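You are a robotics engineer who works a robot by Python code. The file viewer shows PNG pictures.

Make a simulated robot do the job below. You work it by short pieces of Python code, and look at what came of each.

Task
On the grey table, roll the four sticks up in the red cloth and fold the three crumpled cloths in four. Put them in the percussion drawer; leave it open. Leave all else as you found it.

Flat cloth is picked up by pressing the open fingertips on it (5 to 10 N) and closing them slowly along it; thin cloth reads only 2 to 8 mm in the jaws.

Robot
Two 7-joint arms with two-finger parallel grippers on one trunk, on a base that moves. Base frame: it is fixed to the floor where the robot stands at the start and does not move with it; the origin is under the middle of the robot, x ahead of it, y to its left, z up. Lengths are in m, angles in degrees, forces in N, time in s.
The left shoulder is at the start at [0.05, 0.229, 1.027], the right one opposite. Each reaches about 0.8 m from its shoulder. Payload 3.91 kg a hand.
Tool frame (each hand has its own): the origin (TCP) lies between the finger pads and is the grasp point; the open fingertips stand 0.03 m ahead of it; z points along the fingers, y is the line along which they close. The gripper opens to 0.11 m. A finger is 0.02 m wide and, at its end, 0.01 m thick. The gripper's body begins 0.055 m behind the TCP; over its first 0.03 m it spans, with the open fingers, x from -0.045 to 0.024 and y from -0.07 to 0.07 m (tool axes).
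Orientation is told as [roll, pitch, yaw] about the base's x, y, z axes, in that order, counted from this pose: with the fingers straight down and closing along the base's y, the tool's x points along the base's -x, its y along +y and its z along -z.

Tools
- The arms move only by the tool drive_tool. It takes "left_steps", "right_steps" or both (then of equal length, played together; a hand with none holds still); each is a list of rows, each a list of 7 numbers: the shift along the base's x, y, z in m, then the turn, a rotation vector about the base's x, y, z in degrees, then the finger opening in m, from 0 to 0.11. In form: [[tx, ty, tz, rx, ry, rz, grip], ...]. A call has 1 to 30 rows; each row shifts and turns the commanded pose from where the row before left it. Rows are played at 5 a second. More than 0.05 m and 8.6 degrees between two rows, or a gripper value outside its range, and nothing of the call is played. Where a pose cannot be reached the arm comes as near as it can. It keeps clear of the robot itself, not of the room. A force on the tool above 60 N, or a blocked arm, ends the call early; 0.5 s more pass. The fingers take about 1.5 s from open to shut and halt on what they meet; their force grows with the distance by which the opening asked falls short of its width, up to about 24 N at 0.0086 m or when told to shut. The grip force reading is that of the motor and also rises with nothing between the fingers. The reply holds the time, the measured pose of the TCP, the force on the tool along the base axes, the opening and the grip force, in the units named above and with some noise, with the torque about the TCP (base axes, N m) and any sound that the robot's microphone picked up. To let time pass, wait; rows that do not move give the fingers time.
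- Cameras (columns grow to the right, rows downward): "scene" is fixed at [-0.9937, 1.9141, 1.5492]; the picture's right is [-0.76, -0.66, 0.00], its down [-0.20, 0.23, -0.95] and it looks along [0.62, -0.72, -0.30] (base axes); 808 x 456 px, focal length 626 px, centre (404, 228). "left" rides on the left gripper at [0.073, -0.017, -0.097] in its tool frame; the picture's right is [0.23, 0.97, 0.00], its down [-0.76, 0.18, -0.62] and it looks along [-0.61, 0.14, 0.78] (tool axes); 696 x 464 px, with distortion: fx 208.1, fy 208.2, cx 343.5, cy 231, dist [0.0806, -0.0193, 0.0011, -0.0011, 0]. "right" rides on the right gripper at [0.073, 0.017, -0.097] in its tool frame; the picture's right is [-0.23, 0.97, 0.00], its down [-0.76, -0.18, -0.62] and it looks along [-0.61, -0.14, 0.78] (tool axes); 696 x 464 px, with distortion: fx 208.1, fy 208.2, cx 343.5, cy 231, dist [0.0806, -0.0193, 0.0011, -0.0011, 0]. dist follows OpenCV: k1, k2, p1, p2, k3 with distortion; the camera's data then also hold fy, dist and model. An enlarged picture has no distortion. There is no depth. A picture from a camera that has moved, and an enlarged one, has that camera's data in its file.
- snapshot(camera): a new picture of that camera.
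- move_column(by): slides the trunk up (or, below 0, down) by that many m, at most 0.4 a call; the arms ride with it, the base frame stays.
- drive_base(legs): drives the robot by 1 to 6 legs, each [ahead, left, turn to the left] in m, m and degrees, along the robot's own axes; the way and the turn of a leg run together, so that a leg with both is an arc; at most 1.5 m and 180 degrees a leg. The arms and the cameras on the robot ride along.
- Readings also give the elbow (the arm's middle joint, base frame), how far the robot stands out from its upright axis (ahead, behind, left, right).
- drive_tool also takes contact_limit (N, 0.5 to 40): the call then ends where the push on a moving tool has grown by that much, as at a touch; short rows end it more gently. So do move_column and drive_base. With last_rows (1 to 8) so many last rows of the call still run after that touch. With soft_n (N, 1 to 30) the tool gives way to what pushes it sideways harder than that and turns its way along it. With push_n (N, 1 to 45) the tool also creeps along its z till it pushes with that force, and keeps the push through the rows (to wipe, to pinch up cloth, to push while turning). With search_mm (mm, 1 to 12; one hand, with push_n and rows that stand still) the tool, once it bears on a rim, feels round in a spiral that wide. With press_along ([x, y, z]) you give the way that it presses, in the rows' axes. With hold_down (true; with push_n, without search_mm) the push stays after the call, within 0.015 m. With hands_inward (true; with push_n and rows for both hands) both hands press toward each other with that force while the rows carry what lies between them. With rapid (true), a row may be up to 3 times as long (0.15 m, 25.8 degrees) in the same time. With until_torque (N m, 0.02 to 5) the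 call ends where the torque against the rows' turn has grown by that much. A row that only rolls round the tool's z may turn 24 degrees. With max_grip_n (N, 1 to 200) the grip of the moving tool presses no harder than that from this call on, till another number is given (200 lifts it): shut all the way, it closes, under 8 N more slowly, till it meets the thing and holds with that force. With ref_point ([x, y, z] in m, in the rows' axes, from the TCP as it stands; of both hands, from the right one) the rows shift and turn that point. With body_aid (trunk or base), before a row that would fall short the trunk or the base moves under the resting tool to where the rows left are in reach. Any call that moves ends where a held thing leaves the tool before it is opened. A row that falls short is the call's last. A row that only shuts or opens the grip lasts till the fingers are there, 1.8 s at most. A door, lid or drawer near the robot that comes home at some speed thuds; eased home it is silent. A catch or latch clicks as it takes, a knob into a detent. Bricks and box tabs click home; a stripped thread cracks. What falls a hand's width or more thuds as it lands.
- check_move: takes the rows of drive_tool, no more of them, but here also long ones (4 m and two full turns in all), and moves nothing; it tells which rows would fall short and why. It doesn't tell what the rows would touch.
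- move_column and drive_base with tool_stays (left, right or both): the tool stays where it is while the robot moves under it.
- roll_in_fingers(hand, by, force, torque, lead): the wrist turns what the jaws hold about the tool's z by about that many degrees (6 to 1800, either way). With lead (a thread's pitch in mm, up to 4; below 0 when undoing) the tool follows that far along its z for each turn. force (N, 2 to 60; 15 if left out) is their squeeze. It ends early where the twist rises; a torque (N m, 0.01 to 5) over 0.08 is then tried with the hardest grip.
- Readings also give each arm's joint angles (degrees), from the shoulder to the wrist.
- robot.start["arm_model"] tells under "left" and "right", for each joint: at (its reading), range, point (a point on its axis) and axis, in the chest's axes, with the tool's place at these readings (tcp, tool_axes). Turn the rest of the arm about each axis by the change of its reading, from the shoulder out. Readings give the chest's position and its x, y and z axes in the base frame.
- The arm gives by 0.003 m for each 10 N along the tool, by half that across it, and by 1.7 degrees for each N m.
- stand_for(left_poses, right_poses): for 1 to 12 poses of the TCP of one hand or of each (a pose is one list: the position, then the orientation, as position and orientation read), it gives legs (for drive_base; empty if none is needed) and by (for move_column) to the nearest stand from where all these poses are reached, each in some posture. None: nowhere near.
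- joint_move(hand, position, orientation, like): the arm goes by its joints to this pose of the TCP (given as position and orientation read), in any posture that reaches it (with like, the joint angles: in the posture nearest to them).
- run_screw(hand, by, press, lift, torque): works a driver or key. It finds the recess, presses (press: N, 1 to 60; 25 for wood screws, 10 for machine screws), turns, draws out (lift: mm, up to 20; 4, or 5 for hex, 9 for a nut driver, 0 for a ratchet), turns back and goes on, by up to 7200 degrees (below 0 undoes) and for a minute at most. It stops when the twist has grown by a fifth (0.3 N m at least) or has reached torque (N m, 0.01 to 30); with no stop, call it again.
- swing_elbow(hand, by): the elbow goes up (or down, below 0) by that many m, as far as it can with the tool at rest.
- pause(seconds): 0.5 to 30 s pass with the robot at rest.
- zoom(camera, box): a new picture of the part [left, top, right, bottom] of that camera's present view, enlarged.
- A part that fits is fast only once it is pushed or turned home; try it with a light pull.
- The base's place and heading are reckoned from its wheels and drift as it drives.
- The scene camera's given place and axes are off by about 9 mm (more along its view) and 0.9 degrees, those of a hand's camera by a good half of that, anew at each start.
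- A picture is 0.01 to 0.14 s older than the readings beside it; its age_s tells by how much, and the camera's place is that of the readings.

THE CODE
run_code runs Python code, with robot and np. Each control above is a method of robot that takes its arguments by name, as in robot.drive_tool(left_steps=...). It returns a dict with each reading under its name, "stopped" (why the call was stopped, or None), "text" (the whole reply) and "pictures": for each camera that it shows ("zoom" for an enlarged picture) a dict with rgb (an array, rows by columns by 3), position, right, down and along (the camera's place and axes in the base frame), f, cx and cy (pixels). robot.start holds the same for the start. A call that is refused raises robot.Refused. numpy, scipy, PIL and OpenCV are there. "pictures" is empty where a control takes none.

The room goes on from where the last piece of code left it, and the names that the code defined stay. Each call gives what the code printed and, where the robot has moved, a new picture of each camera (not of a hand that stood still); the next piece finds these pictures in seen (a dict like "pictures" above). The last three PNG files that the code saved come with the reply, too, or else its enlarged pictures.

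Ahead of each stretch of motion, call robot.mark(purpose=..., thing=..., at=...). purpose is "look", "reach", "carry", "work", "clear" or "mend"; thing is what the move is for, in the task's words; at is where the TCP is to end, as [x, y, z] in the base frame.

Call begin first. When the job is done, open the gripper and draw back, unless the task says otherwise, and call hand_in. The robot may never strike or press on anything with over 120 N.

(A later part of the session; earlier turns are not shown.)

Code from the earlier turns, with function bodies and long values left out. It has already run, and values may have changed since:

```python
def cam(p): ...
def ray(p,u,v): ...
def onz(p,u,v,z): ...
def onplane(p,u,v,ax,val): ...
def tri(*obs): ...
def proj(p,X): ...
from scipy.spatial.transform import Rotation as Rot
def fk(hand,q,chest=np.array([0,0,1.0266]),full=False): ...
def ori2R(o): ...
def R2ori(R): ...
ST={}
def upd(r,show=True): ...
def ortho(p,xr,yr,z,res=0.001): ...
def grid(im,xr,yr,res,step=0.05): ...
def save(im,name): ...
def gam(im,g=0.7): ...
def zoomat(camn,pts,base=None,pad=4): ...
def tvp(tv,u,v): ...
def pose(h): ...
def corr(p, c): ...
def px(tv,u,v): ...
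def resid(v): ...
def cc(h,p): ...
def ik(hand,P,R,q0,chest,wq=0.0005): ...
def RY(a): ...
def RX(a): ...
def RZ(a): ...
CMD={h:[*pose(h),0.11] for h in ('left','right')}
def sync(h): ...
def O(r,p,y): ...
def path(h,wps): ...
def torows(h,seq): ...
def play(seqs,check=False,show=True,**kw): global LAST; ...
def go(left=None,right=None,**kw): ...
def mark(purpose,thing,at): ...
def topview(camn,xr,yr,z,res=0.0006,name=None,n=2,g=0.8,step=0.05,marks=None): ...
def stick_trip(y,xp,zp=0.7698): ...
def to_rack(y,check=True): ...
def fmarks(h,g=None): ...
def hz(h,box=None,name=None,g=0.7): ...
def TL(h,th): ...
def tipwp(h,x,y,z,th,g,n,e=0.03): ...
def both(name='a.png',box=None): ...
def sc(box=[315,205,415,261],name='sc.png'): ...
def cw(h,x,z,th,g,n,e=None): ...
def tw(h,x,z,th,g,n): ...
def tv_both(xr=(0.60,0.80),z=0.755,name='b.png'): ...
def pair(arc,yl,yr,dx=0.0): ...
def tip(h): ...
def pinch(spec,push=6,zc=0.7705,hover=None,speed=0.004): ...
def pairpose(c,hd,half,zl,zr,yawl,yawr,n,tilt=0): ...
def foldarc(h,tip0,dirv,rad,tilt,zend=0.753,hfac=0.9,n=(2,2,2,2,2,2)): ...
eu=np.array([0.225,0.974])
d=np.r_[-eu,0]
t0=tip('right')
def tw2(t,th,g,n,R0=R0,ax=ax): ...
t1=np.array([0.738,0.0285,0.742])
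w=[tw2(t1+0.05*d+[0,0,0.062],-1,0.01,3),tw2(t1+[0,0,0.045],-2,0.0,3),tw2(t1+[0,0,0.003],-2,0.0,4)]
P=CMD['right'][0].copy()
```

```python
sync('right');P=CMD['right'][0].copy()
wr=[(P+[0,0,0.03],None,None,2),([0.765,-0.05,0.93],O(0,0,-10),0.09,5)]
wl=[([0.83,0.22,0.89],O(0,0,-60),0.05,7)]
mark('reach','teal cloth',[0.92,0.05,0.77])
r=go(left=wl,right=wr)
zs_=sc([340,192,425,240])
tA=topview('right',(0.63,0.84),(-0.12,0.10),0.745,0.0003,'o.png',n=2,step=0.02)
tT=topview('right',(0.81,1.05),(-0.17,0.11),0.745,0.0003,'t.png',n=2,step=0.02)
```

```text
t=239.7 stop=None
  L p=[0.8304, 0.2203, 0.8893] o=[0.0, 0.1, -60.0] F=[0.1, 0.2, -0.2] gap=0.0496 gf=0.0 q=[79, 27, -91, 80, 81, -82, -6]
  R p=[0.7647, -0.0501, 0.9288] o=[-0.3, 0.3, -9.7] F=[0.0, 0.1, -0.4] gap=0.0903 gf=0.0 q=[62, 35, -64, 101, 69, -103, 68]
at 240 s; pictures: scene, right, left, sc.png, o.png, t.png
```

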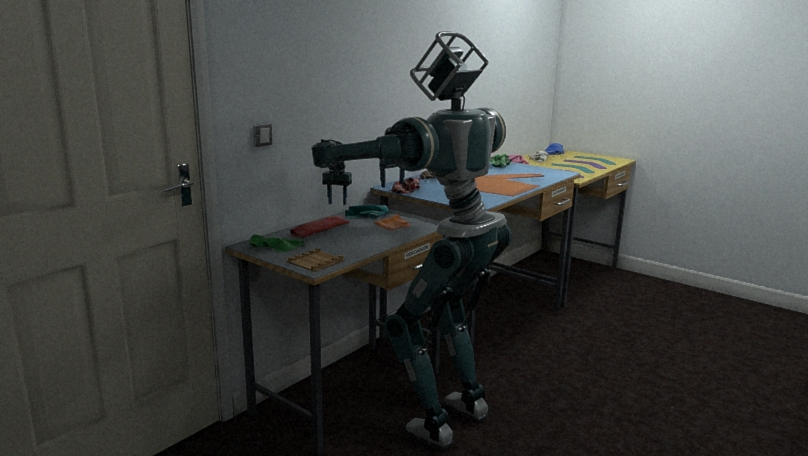

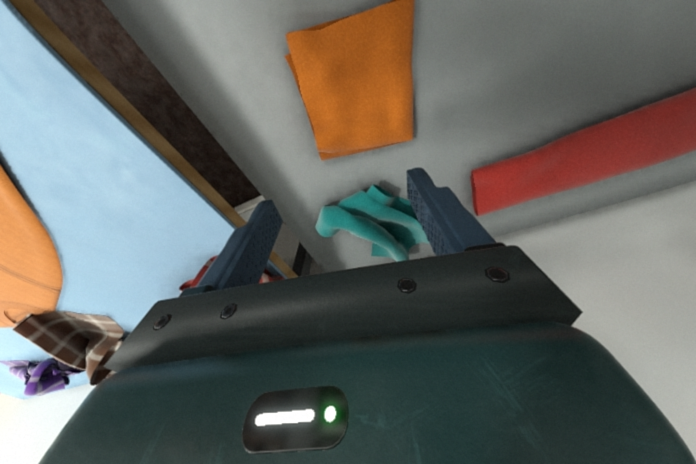

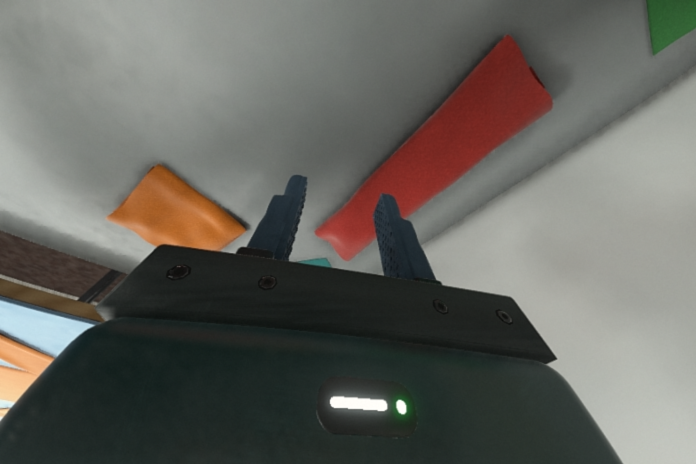

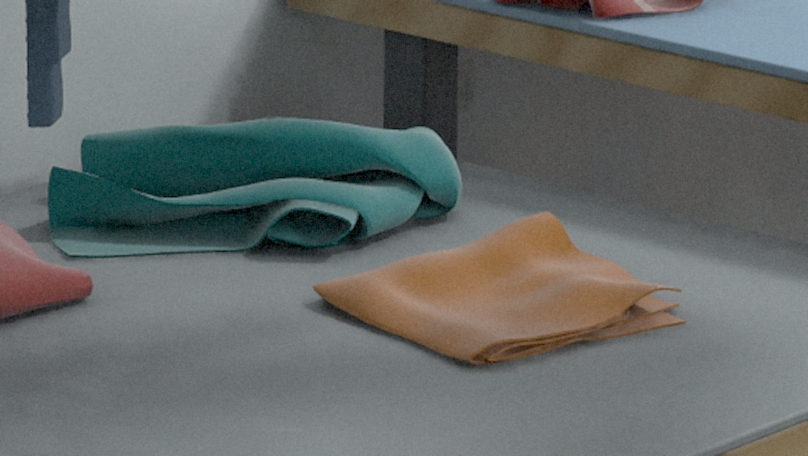

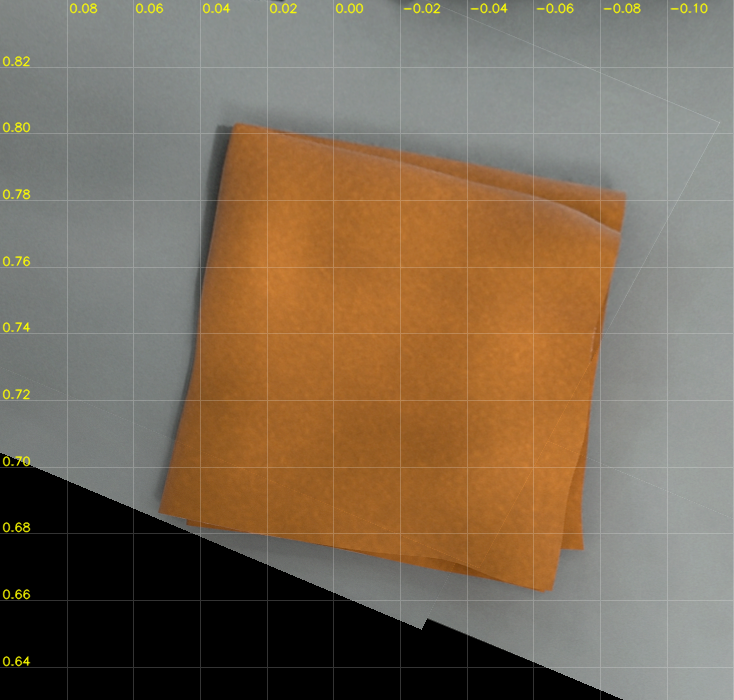

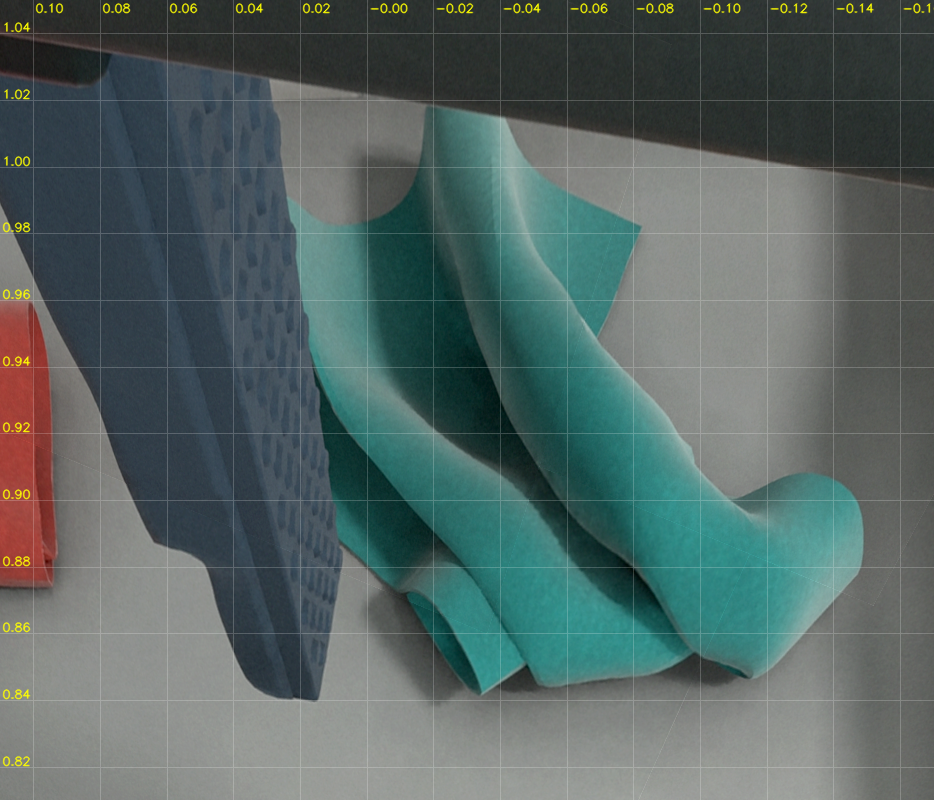

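```python
def hd(a): return np.array([np.cos(np.radians(a)),np.sin(np.radians(a)),0])
def lean(yaw,toward,th):
    ax=np.cross([0,0,1],hd(toward));return Rot.from_rotvec(ax*np.radians(th)).as_matrix()@O(0,0,yaw)
def at(t,R,g,n): return (np.array(t,float)-R@np.array([0,0,0.03]),R,g,n)
for h in ('left','right'): sync(h)
R1_=lean(-38,142,29)
tT1=np.array([0.931,0.062,0.744])+0.028*hd(-128)+0.019*hd(-38)
wl=[at(tT1+[-0.04,0.08,0.09],lean(-47,142,15),0.05,4),at(tT1+[-0.008,0.006,0.045],R1_,0.05,4)]
wr=[([0.80,-0.11,0.925],O(0,0,-10),0.05,8)]
go(left=wl+[at(tT1,R1_,0.05,3)],right=wr,check=True)
mark('reach','teal cloth',at(tT1,R1_,0,0)[0])
r=go(left=wl,right=wr)
tT=topview('left',(0.84,1.03),(-0.08,0.12),0.738,0.0003,'t.png',n=2,step=0.02,marks=[tT1+R1_@np.array([x,y,0]) for x in (-.01,.01) for y in (-.035,-.025,.025,.035)])
zs_=sc([335,192,400,229])
```

```text
left rows 11 max step 0.035 5.0
right rows 11 max step 0.009 0.1
every row is in reach
t=241.9 stop=None
  L p=[0.9093, 0.0435, 0.8155] o=[0.1, -28.8, -37.9] F=[0.2, 0.3, -0.2] gap=0.0496 gf=0.0 q=[68, 2, -90, 53, 62, -48, 20]
  R p=[0.8005, -0.1102, 0.9252] o=[-0.2, 0.0, -10.0] F=[0.0, 0.3, -0.5] gap=0.0502 gf=0.1 q=[62, 40, -62, 94, 69, -100, 57]
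at 242 s; pictures: scene, right, left, t.png, sc.png
```

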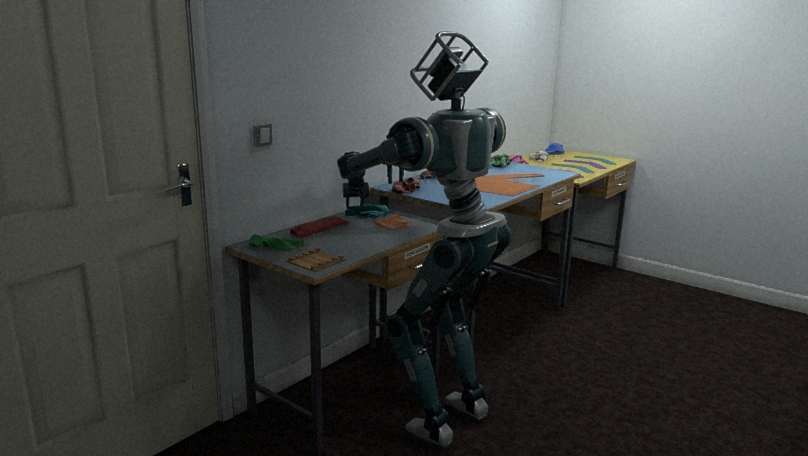

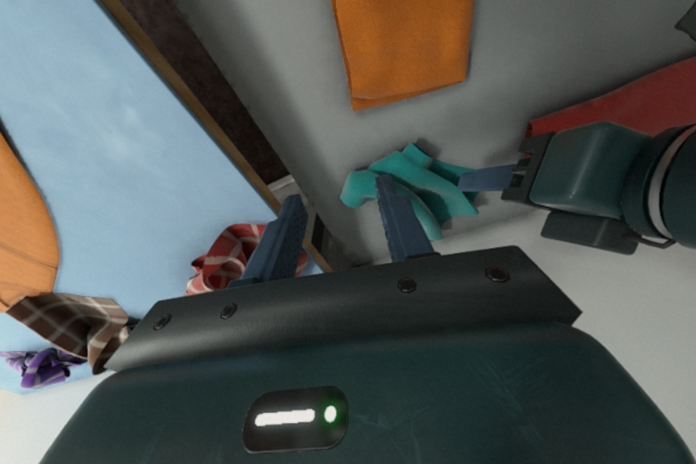

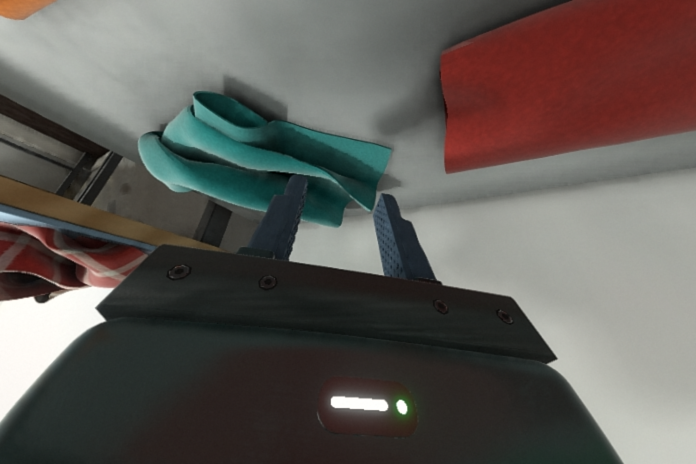

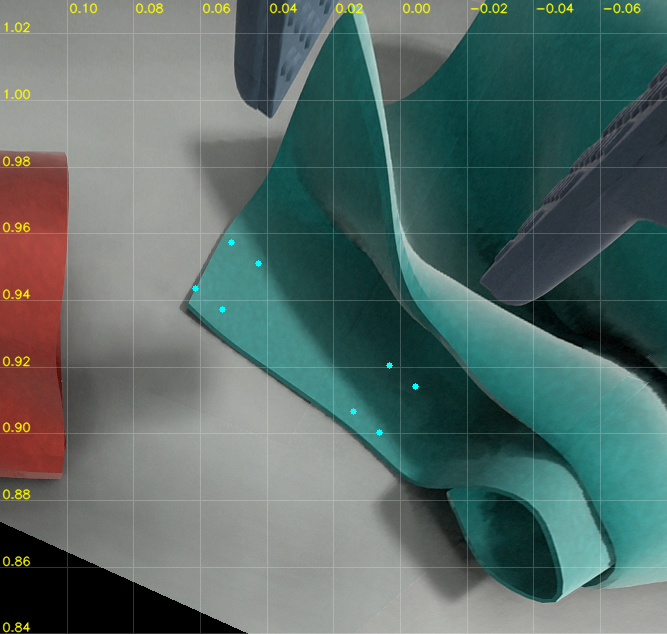

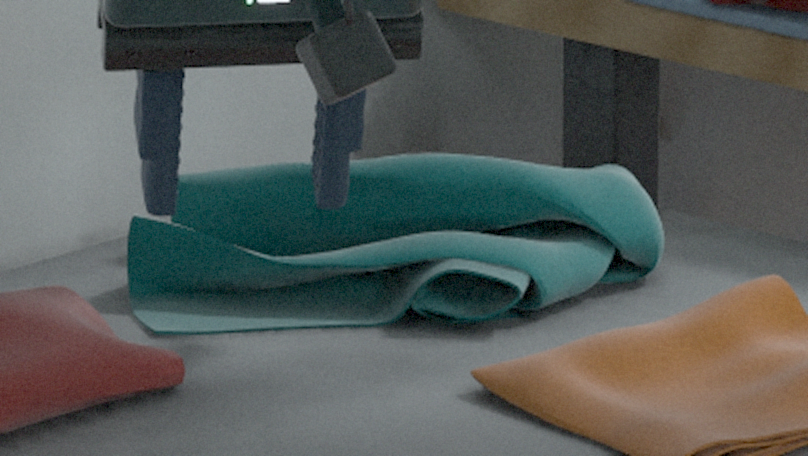

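```python
def pinch2(h,t,R,span,shift,push=7,back=0.02,speed=0.004):
    zax=R[:,2];t=np.array(t,float)
    go(**{h:[at(t-zax*back+[0,0,0.004],R,span,3),at(t,R,span,3)]},show=False)
    go(**{h:[(None,None,None,3)]},push_n=push,press_along=[0,0,-1],show=False)
    print('press',ST[h+'_position'],ST[h+'_contact_force'])
    sync(h);n=int(np.ceil(span/speed))
    r=go(**{h:[(CMD[h][0]+shift,None,0.0,n),(None,None,0.0,1)]},push_n=push,press_along=[0,0,-1])
    sync(h);CMD[h][0][2]-=0.002
    return r
sync('left')
r=pinch2('left',[0.9328,0.0318,0.7465],R1_,0.05,0.015*hd(-128))
hz('left',[200,90,480,264],'a.png');zs_=sc([335,192,400,229])
```

```text
press [0.9218, 0.0402, 0.7711] [-1.3, 1.2, 7.5]
t=248.5 stop=None
  L p=[0.9126, 0.0283, 0.7712] o=[0.2, -29.5, -38.2] F=[0.2, 0.6, 6.9] gap=0.0024 gf=24.1 q=[63, -5, -89, 39, 63, -42, 13]
  R p=[0.8, -0.1099, 0.9254] o=[-0.3, 0.0, -10.0] F=[0.1, 0.3, -0.5] gap=0.0502 gf=0.0 q=[62, 40, -62, 94, 69, -100, 57]
at 249 s; pictures: scene, left, a.png, sc.png
```

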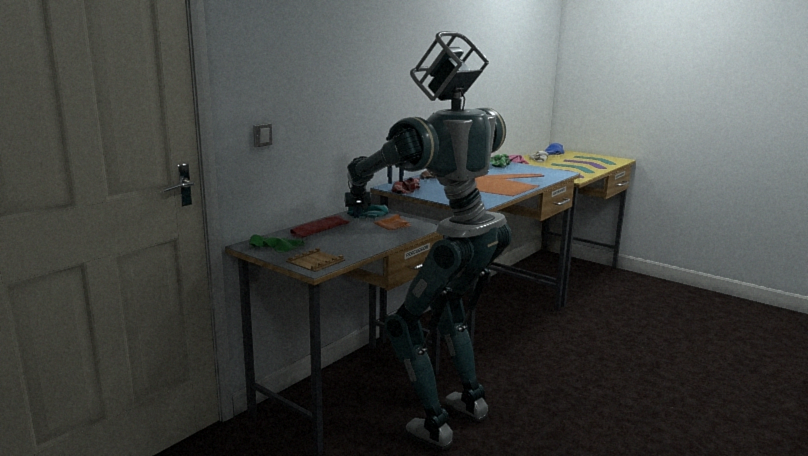

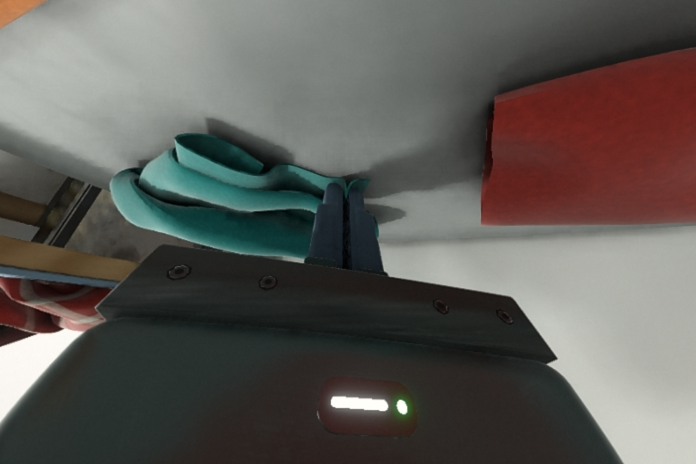

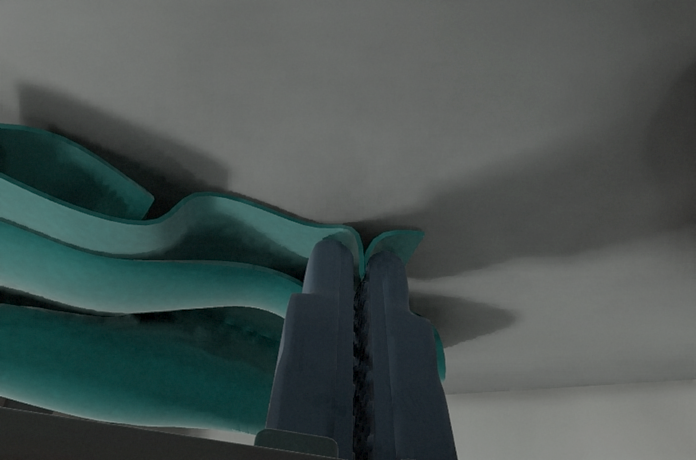

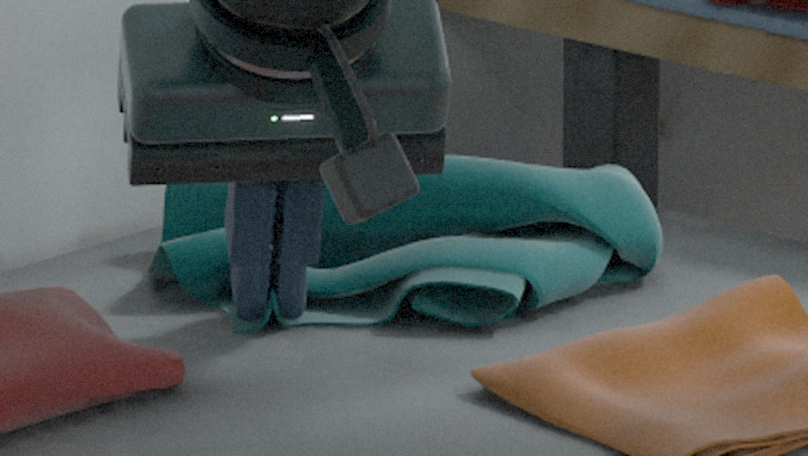

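```python
t0=tip('left')
wl=[at(t0+[-0.002,0.008,0.025],None or R1_,None,2),at([0.925,0.10,0.815],lean(-60,150,27),None,5)]
R2_=lean(-10,170,22)
wr=[at([0.87,-0.10,0.88],lean(-10,170,10),0.05,3),at([0.955,-0.075,0.83],R2_,0.05,4)]
go(left=wl,right=wr,check=True)
mark('work','teal cloth',wl[-1][0])
r=go(left=wl,right=wr)
tT=topview('right',(0.84,1.05),(-0.16,0.08),0.738,0.0003,'t.png',n=2,step=0.02)
zs_=sc([335,187,410,229])
```

```text
left rows 7 max step 0.022 4.7
right rows 7 max step 0.026 3.3
every row is in reach
t=250.4 stop=None
  L p=[0.9132, 0.1073, 0.8405] o=[13.9, -22.8, -62.6] F=[0.1, 0.1, 0.1] gap=0.0024 gf=24.0 q=[72, 12, -92, 64, 63, -54, 0]
  R p=[0.9444, -0.0738, 0.8579] o=[-0.2, -21.7, -10.0] F=[-0.6, -0.1, -0.4] gap=0.0502 gf=0.1 q=[64, 22, -69, 64, 47, -74, 50]
at 251 s; pictures: scene, right, left, t.png, sc.png
```

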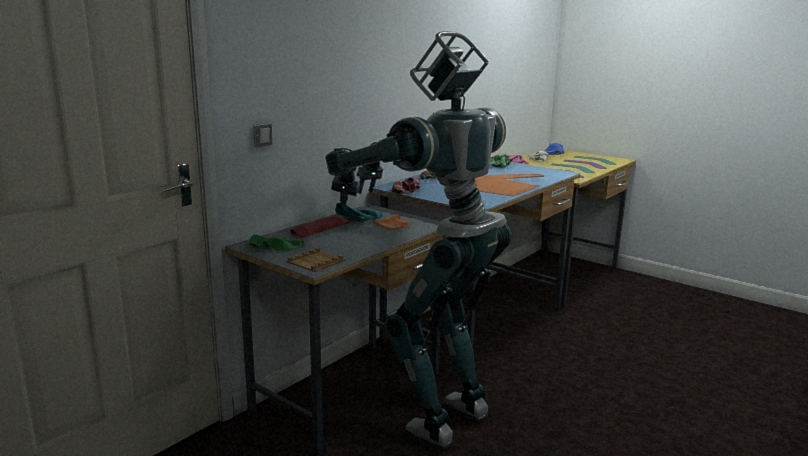

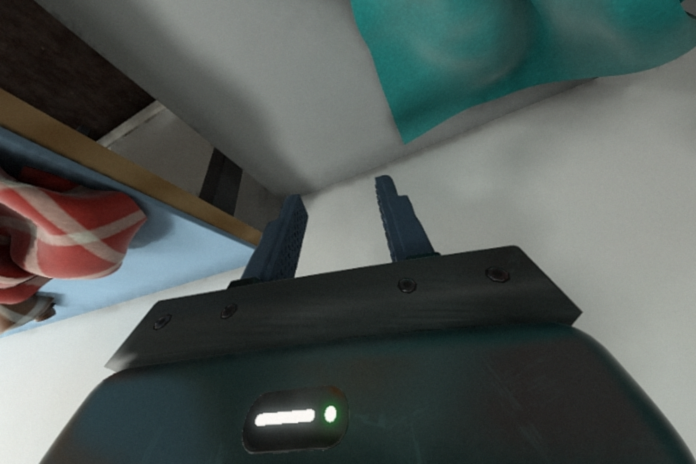

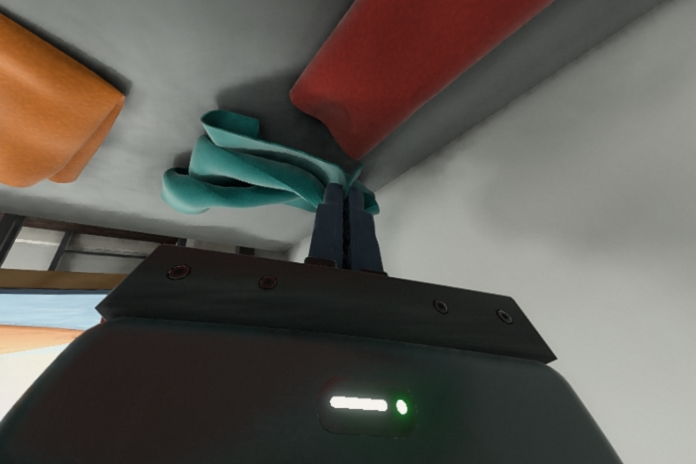

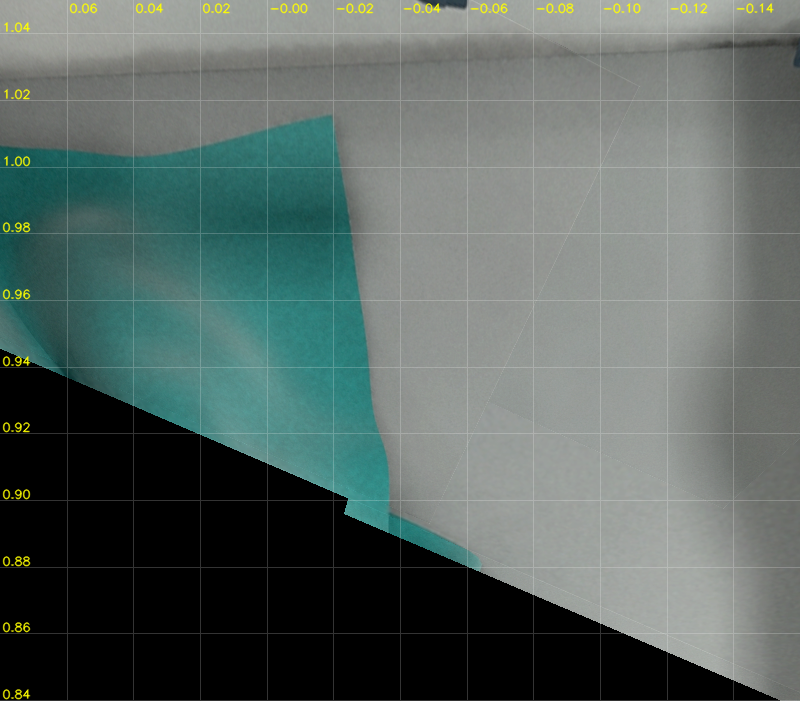

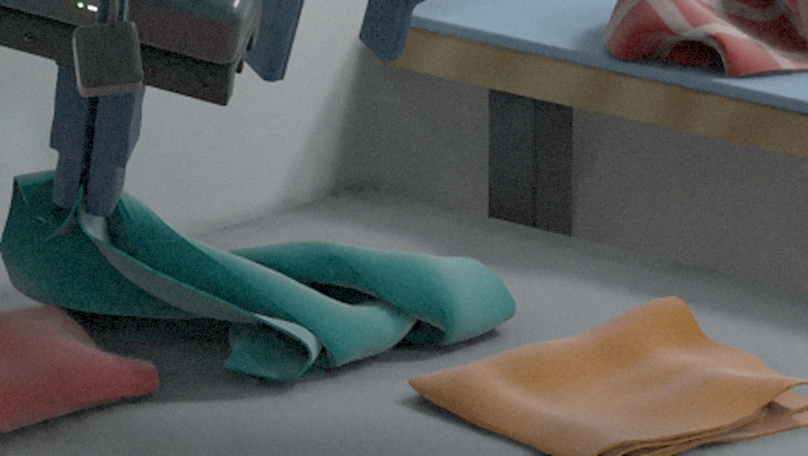

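```python
for h in ('left','right'): sync(h)
wl=[at([0.912,0.115,0.812],lean(-85,120,32),None,6)]
R2_=lean(3,183,30)
wr=[at([0.965,-0.035,0.812],lean(-3,177,27),0.05,3),at([0.972,0.0,0.795],R2_,0.05,3)]
go(left=wl,right=wr+[at([0.992,0.008,0.746],R2_,0.05,3)],check=True)
mark('reach','teal cloth',[0.977,0.008,0.772])
r=go(left=wl,right=wr)
tT=topview('right',(0.88,1.05),(-0.08,0.12),0.738,0.0003,'t.png',n=2,step=0.02)
zs_=sc([325,187,400,229])
```

```text
left rows 9 max step 0.004 4.4
right rows 9 max step 0.022 2.9
every row is in reach
t=252.1 stop=None
  L p=[0.9043, 0.1289, 0.8373] o=[14.9, -29.0, -88.7] F=[0.1, -0.1, -0.1] gap=0.0024 gf=23.9 q=[69, 20, -88, 65, 83, -46, -43]
  R p=[0.9564, 0.0001, 0.8207] o=[0.2, -30.3, 2.9] F=[-0.3, -0.2, 0.1] gap=0.0502 gf=0.1 q=[60, 15, -73, 59, 40, -60, 46]
at 252 s; pictures: scene, right, left, t.png, sc.png
```

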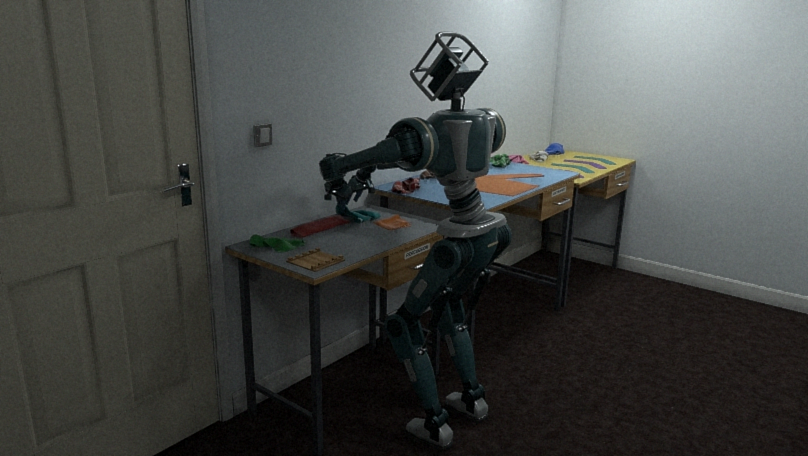

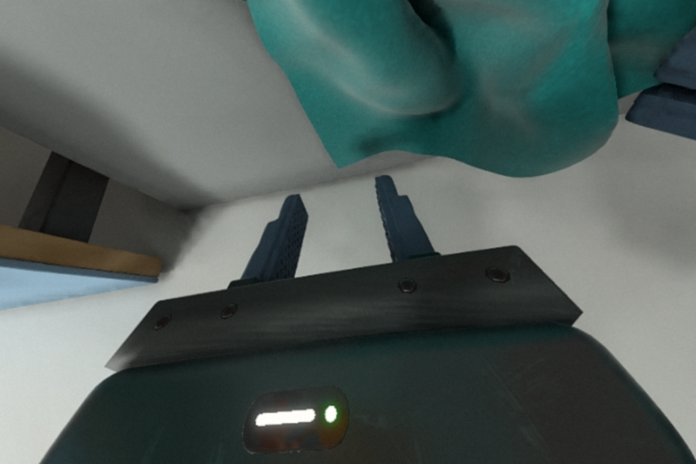

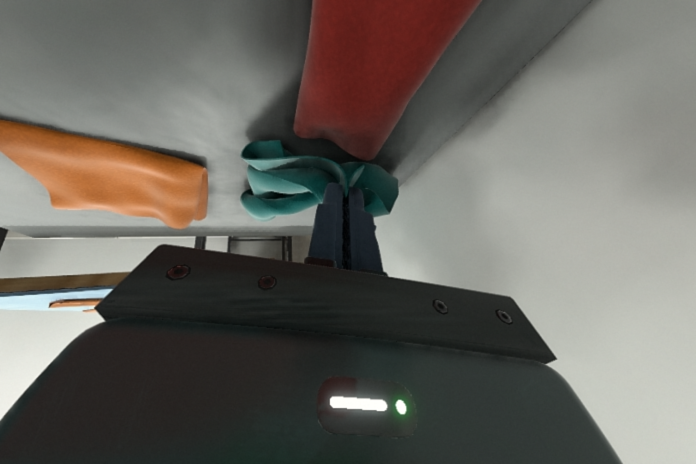

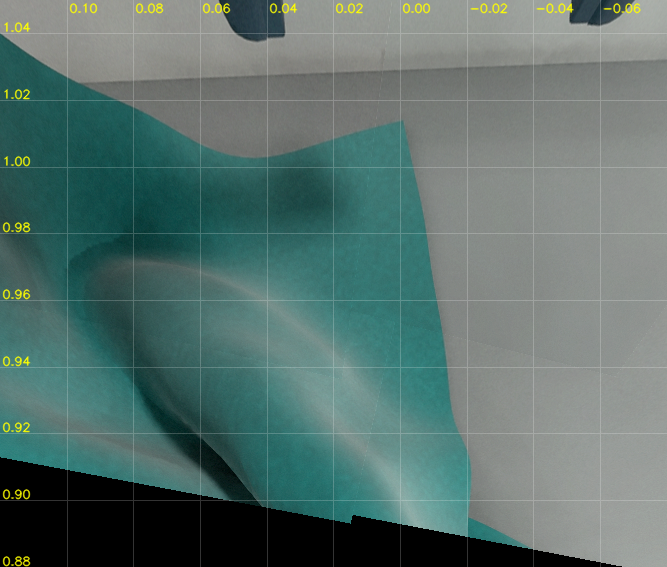

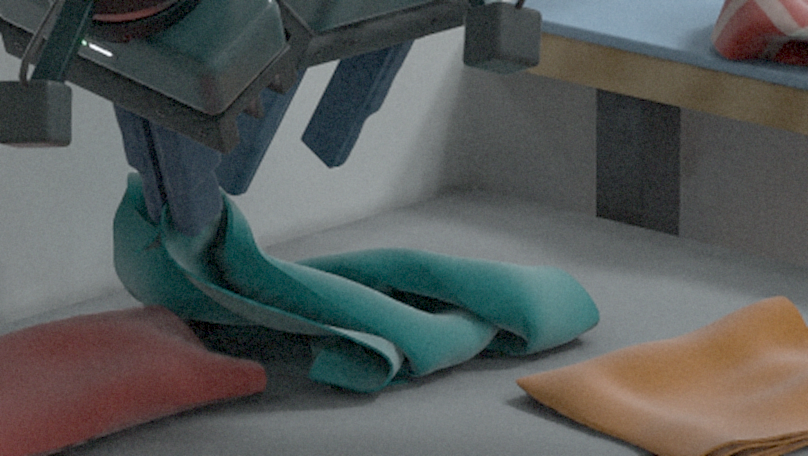

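```python
sync('right');R2_=lean(7,187,30)
t2=np.array([0.996,0.0235,0.746])
go(right=[at(t2,R2_,0.047,6),at(t2+0.012*hd(97),R2_,0.047,2)],check=True)
```

```text
right rows 8 max step 0.015 0.7
every row is in reach
at 252 s; pictures: scene
```

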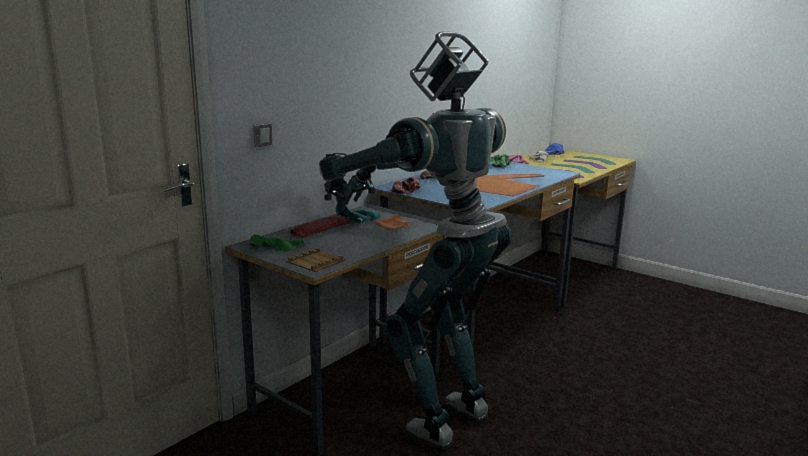

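```python
r=pinch2('right',t2,R2_,0.047,0.004*hd(97))
hz('right',[200,60,480,264],'a.png');zs_=sc([325,187,400,229])
```

```text
press [0.9816, 0.0211, 0.7691] [-1.0, -1.6, 6.6]
t=267.8 stop=None
  L p=[0.9039, 0.1288, 0.8376] o=[14.9, -29.0, -88.6] F=[0.1, -0.1, -0.3] gap=0.0024 gf=23.7 q=[69, 20, -88, 65, 83, -46, -43]
  R p=[0.9813, 0.0263, 0.769] o=[-0.2, -30.4, 7.1] F=[0.7, -0.4, 6.1] gap=0.0030 gf=6.4 q=[60, 1, -71, 32, 43, -46, 32]
at 268 s; pictures: scene, right, a.png, sc.png
```

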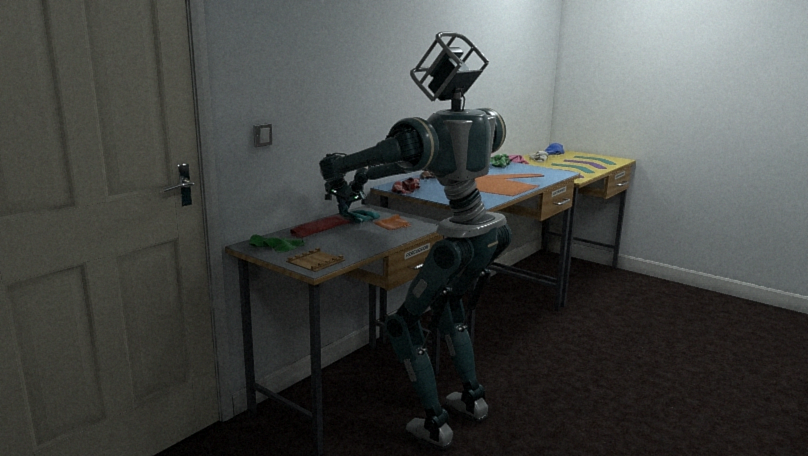

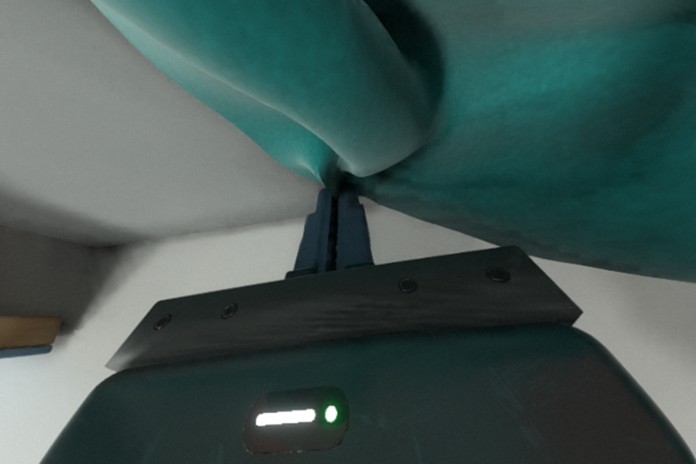

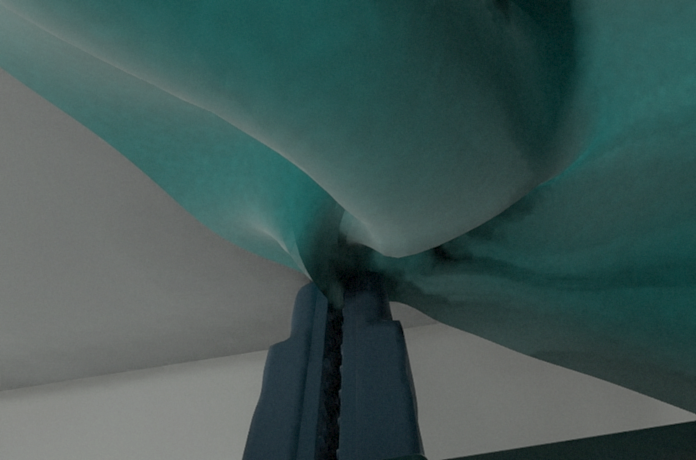

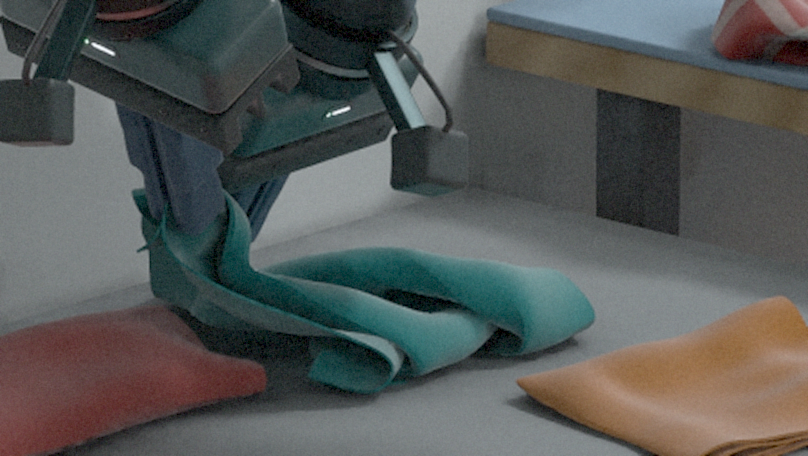

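```python
sync('left');tl,tr=tip('left'),tip('right')
wl=[at(tl+[0.003,0.004,0.012],CMD['left'][1],None,2),at([0.905,0.16,0.90],lean(-87,110,28),None,4),at([0.86,0.205,1.0],lean(-90,95,22),None,5)]
wr=[at(tr+[-0.004,0,0.025],R2_,None,2),at([0.945,0.012,0.89],lean(5,185,30),None,4),at([0.87,0.032,1.02],lean(0,180,30),None,5)]
go(left=wl,right=wr,check=True)
mark('work','teal cloth',wl[-1][0])
r=go(left=wl,right=wr)
zs_=sc([300,130,430,240]);both(box=[100,0,600,280])
```

```text
left rows 11 max step 0.026 1.8
right rows 11 max step 0.039 1.0
every row is in reach
t=270.5 stop=None
  L p=[0.859, 0.2168, 1.0276] o=[2.1, -22.0, -90.5] F=[0.3, -0.1, -0.4] gap=0.0024 gf=23.8 q=[87, 34, -80, 80, 100, -80, -45]
  R p=[0.8541, 0.0305, 1.0432] o=[-0.1, -29.8, 0.1] F=[-0.4, -0.1, 0.0] gap=0.0029 gf=6.1 q=[73, 21, -63, 98, 48, -100, 62]
  off right [-0.9 -1.5 -2.8] 0.2
at 273 s; pictures: scene, right, left, sc.png, a.png
```

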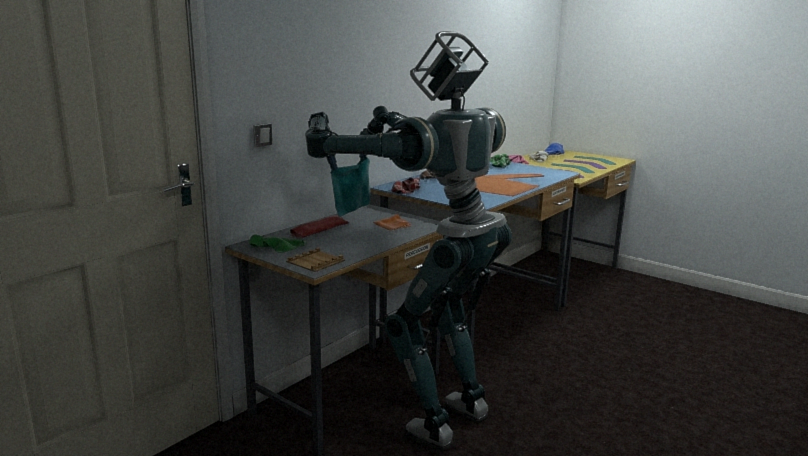

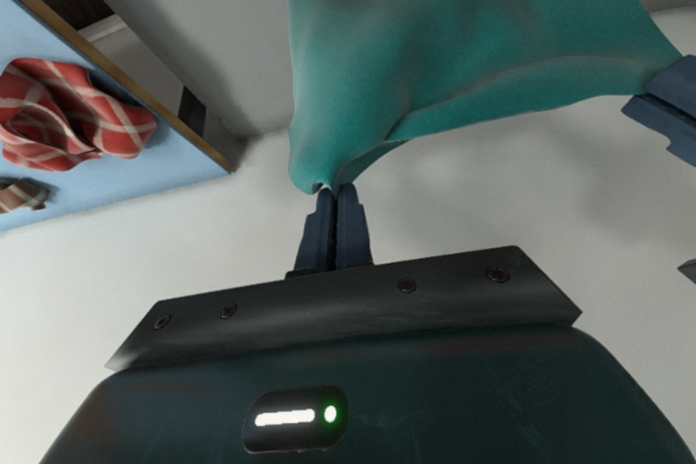

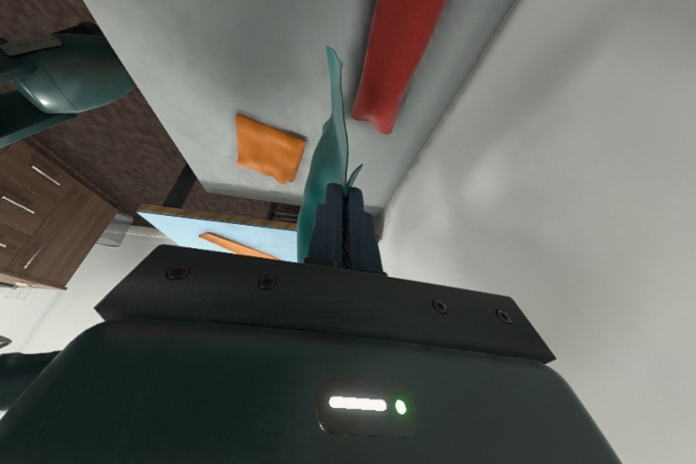

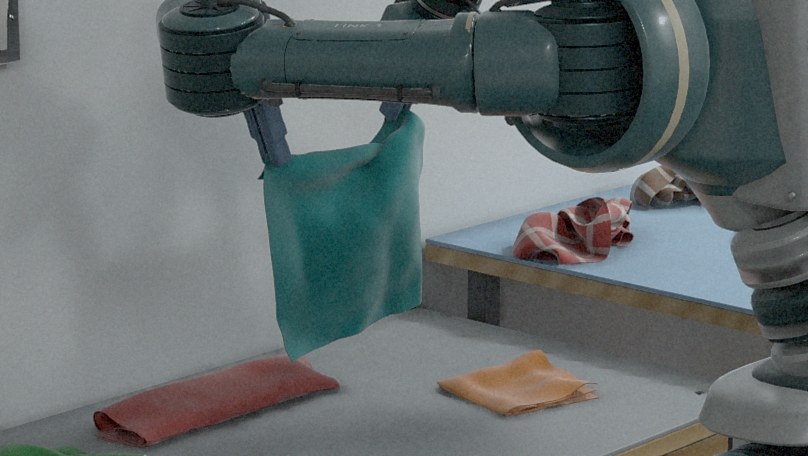

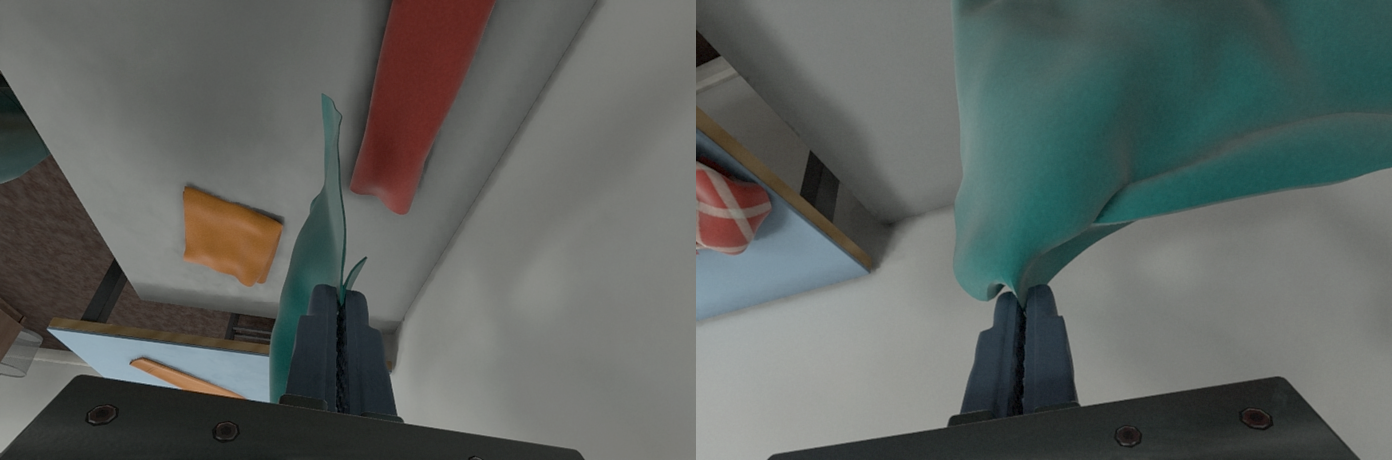

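```python
zl=cc('left',hz('left',[100,0,600,280]))
for h in ('left','right'):
    P,R=pose(h);print(P+R@np.array([0,0,0.03]),proj(zs_,P+R@np.array([0,0,0.03])))
off=np.array([277,165])-proj(zs_,pose('left')[0]+pose('left')[1]@np.array([0,0,0.03]))[0];print(off)
print(tri((zl,322,95),(zs_,*(np.array([293,361])-off))))
for x in (0.83,0.845,0.86): print(x,onplane(zs_,*(np.array([293,361])-off),0,x),onplane(zs_,*(np.array([423,303])-off),0,x),onplane(zs_,*(np.array([424,122])-off),0,x))
```

```text
[0.86   0.2056 0.9998] [[272.7039 155.8358]]
[0.869  0.0305 1.0172] [[391.4304 112.6352]]
[4.2961 9.1642]
(array([0.837 , 0.2101, 0.8045]), [0.0002, 0.0002])
0.83 [0.83   0.2164 0.8073] [0.83   0.0305 0.831 ] [0.83   0.0289 1.0223]
0.845 [0.845  0.2024 0.8013] [0.845  0.015  0.8251] [0.845  0.0134 1.018 ]
0.86 [0.86   0.1885 0.7952] [ 0.86   -0.0005  0.8192] [ 0.86   -0.0021  1.0137]
at 273 s; pictures: 632_zoom.png
```

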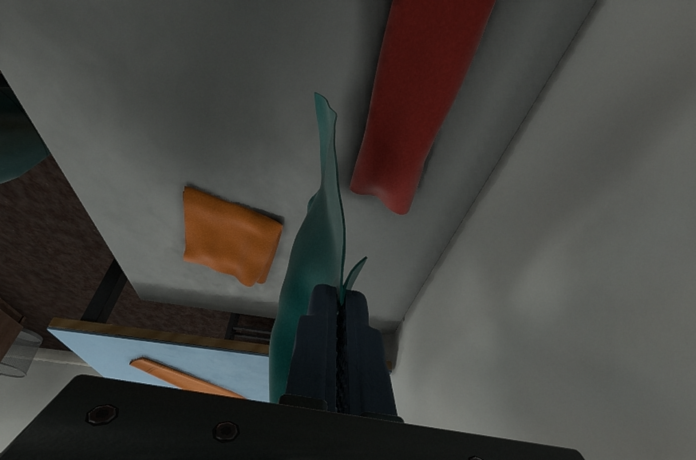

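```python
for h in ('left','right'): sync(h)
def LT(th): return lean(-90,90,th)
def RT(th): return lean(0,180,th)
S=[(0.865,0.27,0.965,0.97,30,3),(0.862,0.315,0.945,0.947,30,3),(0.82,0.315,0.925,0.927,30,2),(0.76,0.315,0.895,0.90,28,3),(0.68,0.315,0.85,0.862,22,4),(0.60,0.315,0.828,0.843,14,4)]
wl=[at([x-0.008,y,zl],LT(22),None,n) for x,y,zl,zr,th,n in S]
wr=[at([x,y-0.178,zr],RT(th),None,n) for x,y,zl,zr,th,n in S]
go(left=wl,right=wr,check=True)
```

```text
left rows 19 max step 0.028 0.7
right rows 19 max step 0.029 2.0
every row is in reach
at 273 s; pictures: scene
```

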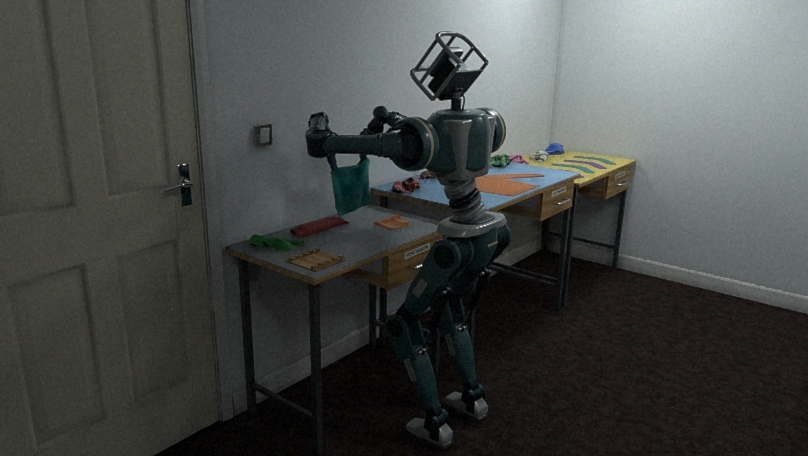

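```python
mark('work','teal cloth',wl[-1][0])
r=go(left=wl,right=wr)
zs_=sc([310,185,420,260])
tA=topview('right',(0.54,0.84),(0.04,0.40),0.738,0.0005,'o.png',n=2,step=0.02,marks=fmarks('right'))
tB=topview('left',(0.54,0.84),(0.04,0.40),0.738,0.0005,'ol.png',n=2,step=0.02,marks=fmarks('left'))
```

```text
t=276.7 stop=None
  L p=[0.5912, 0.3254, 0.8556] o=[0.1, -21.8, -90.2] F=[0.1, 0.1, -0.1] gap=0.0024 gf=23.7 q=[60, 79, -92, 133, 76, -53, -37]
  R p=[0.5928, 0.1368, 0.8729] o=[0.1, -13.8, 0.0] F=[-0.2, 0.3, -0.3] gap=0.0029 gf=6.4 q=[59, 8, -91, 118, 47, -103, 106]
at 277 s; pictures: scene, right, left, sc.png, o.png, ol.png
```

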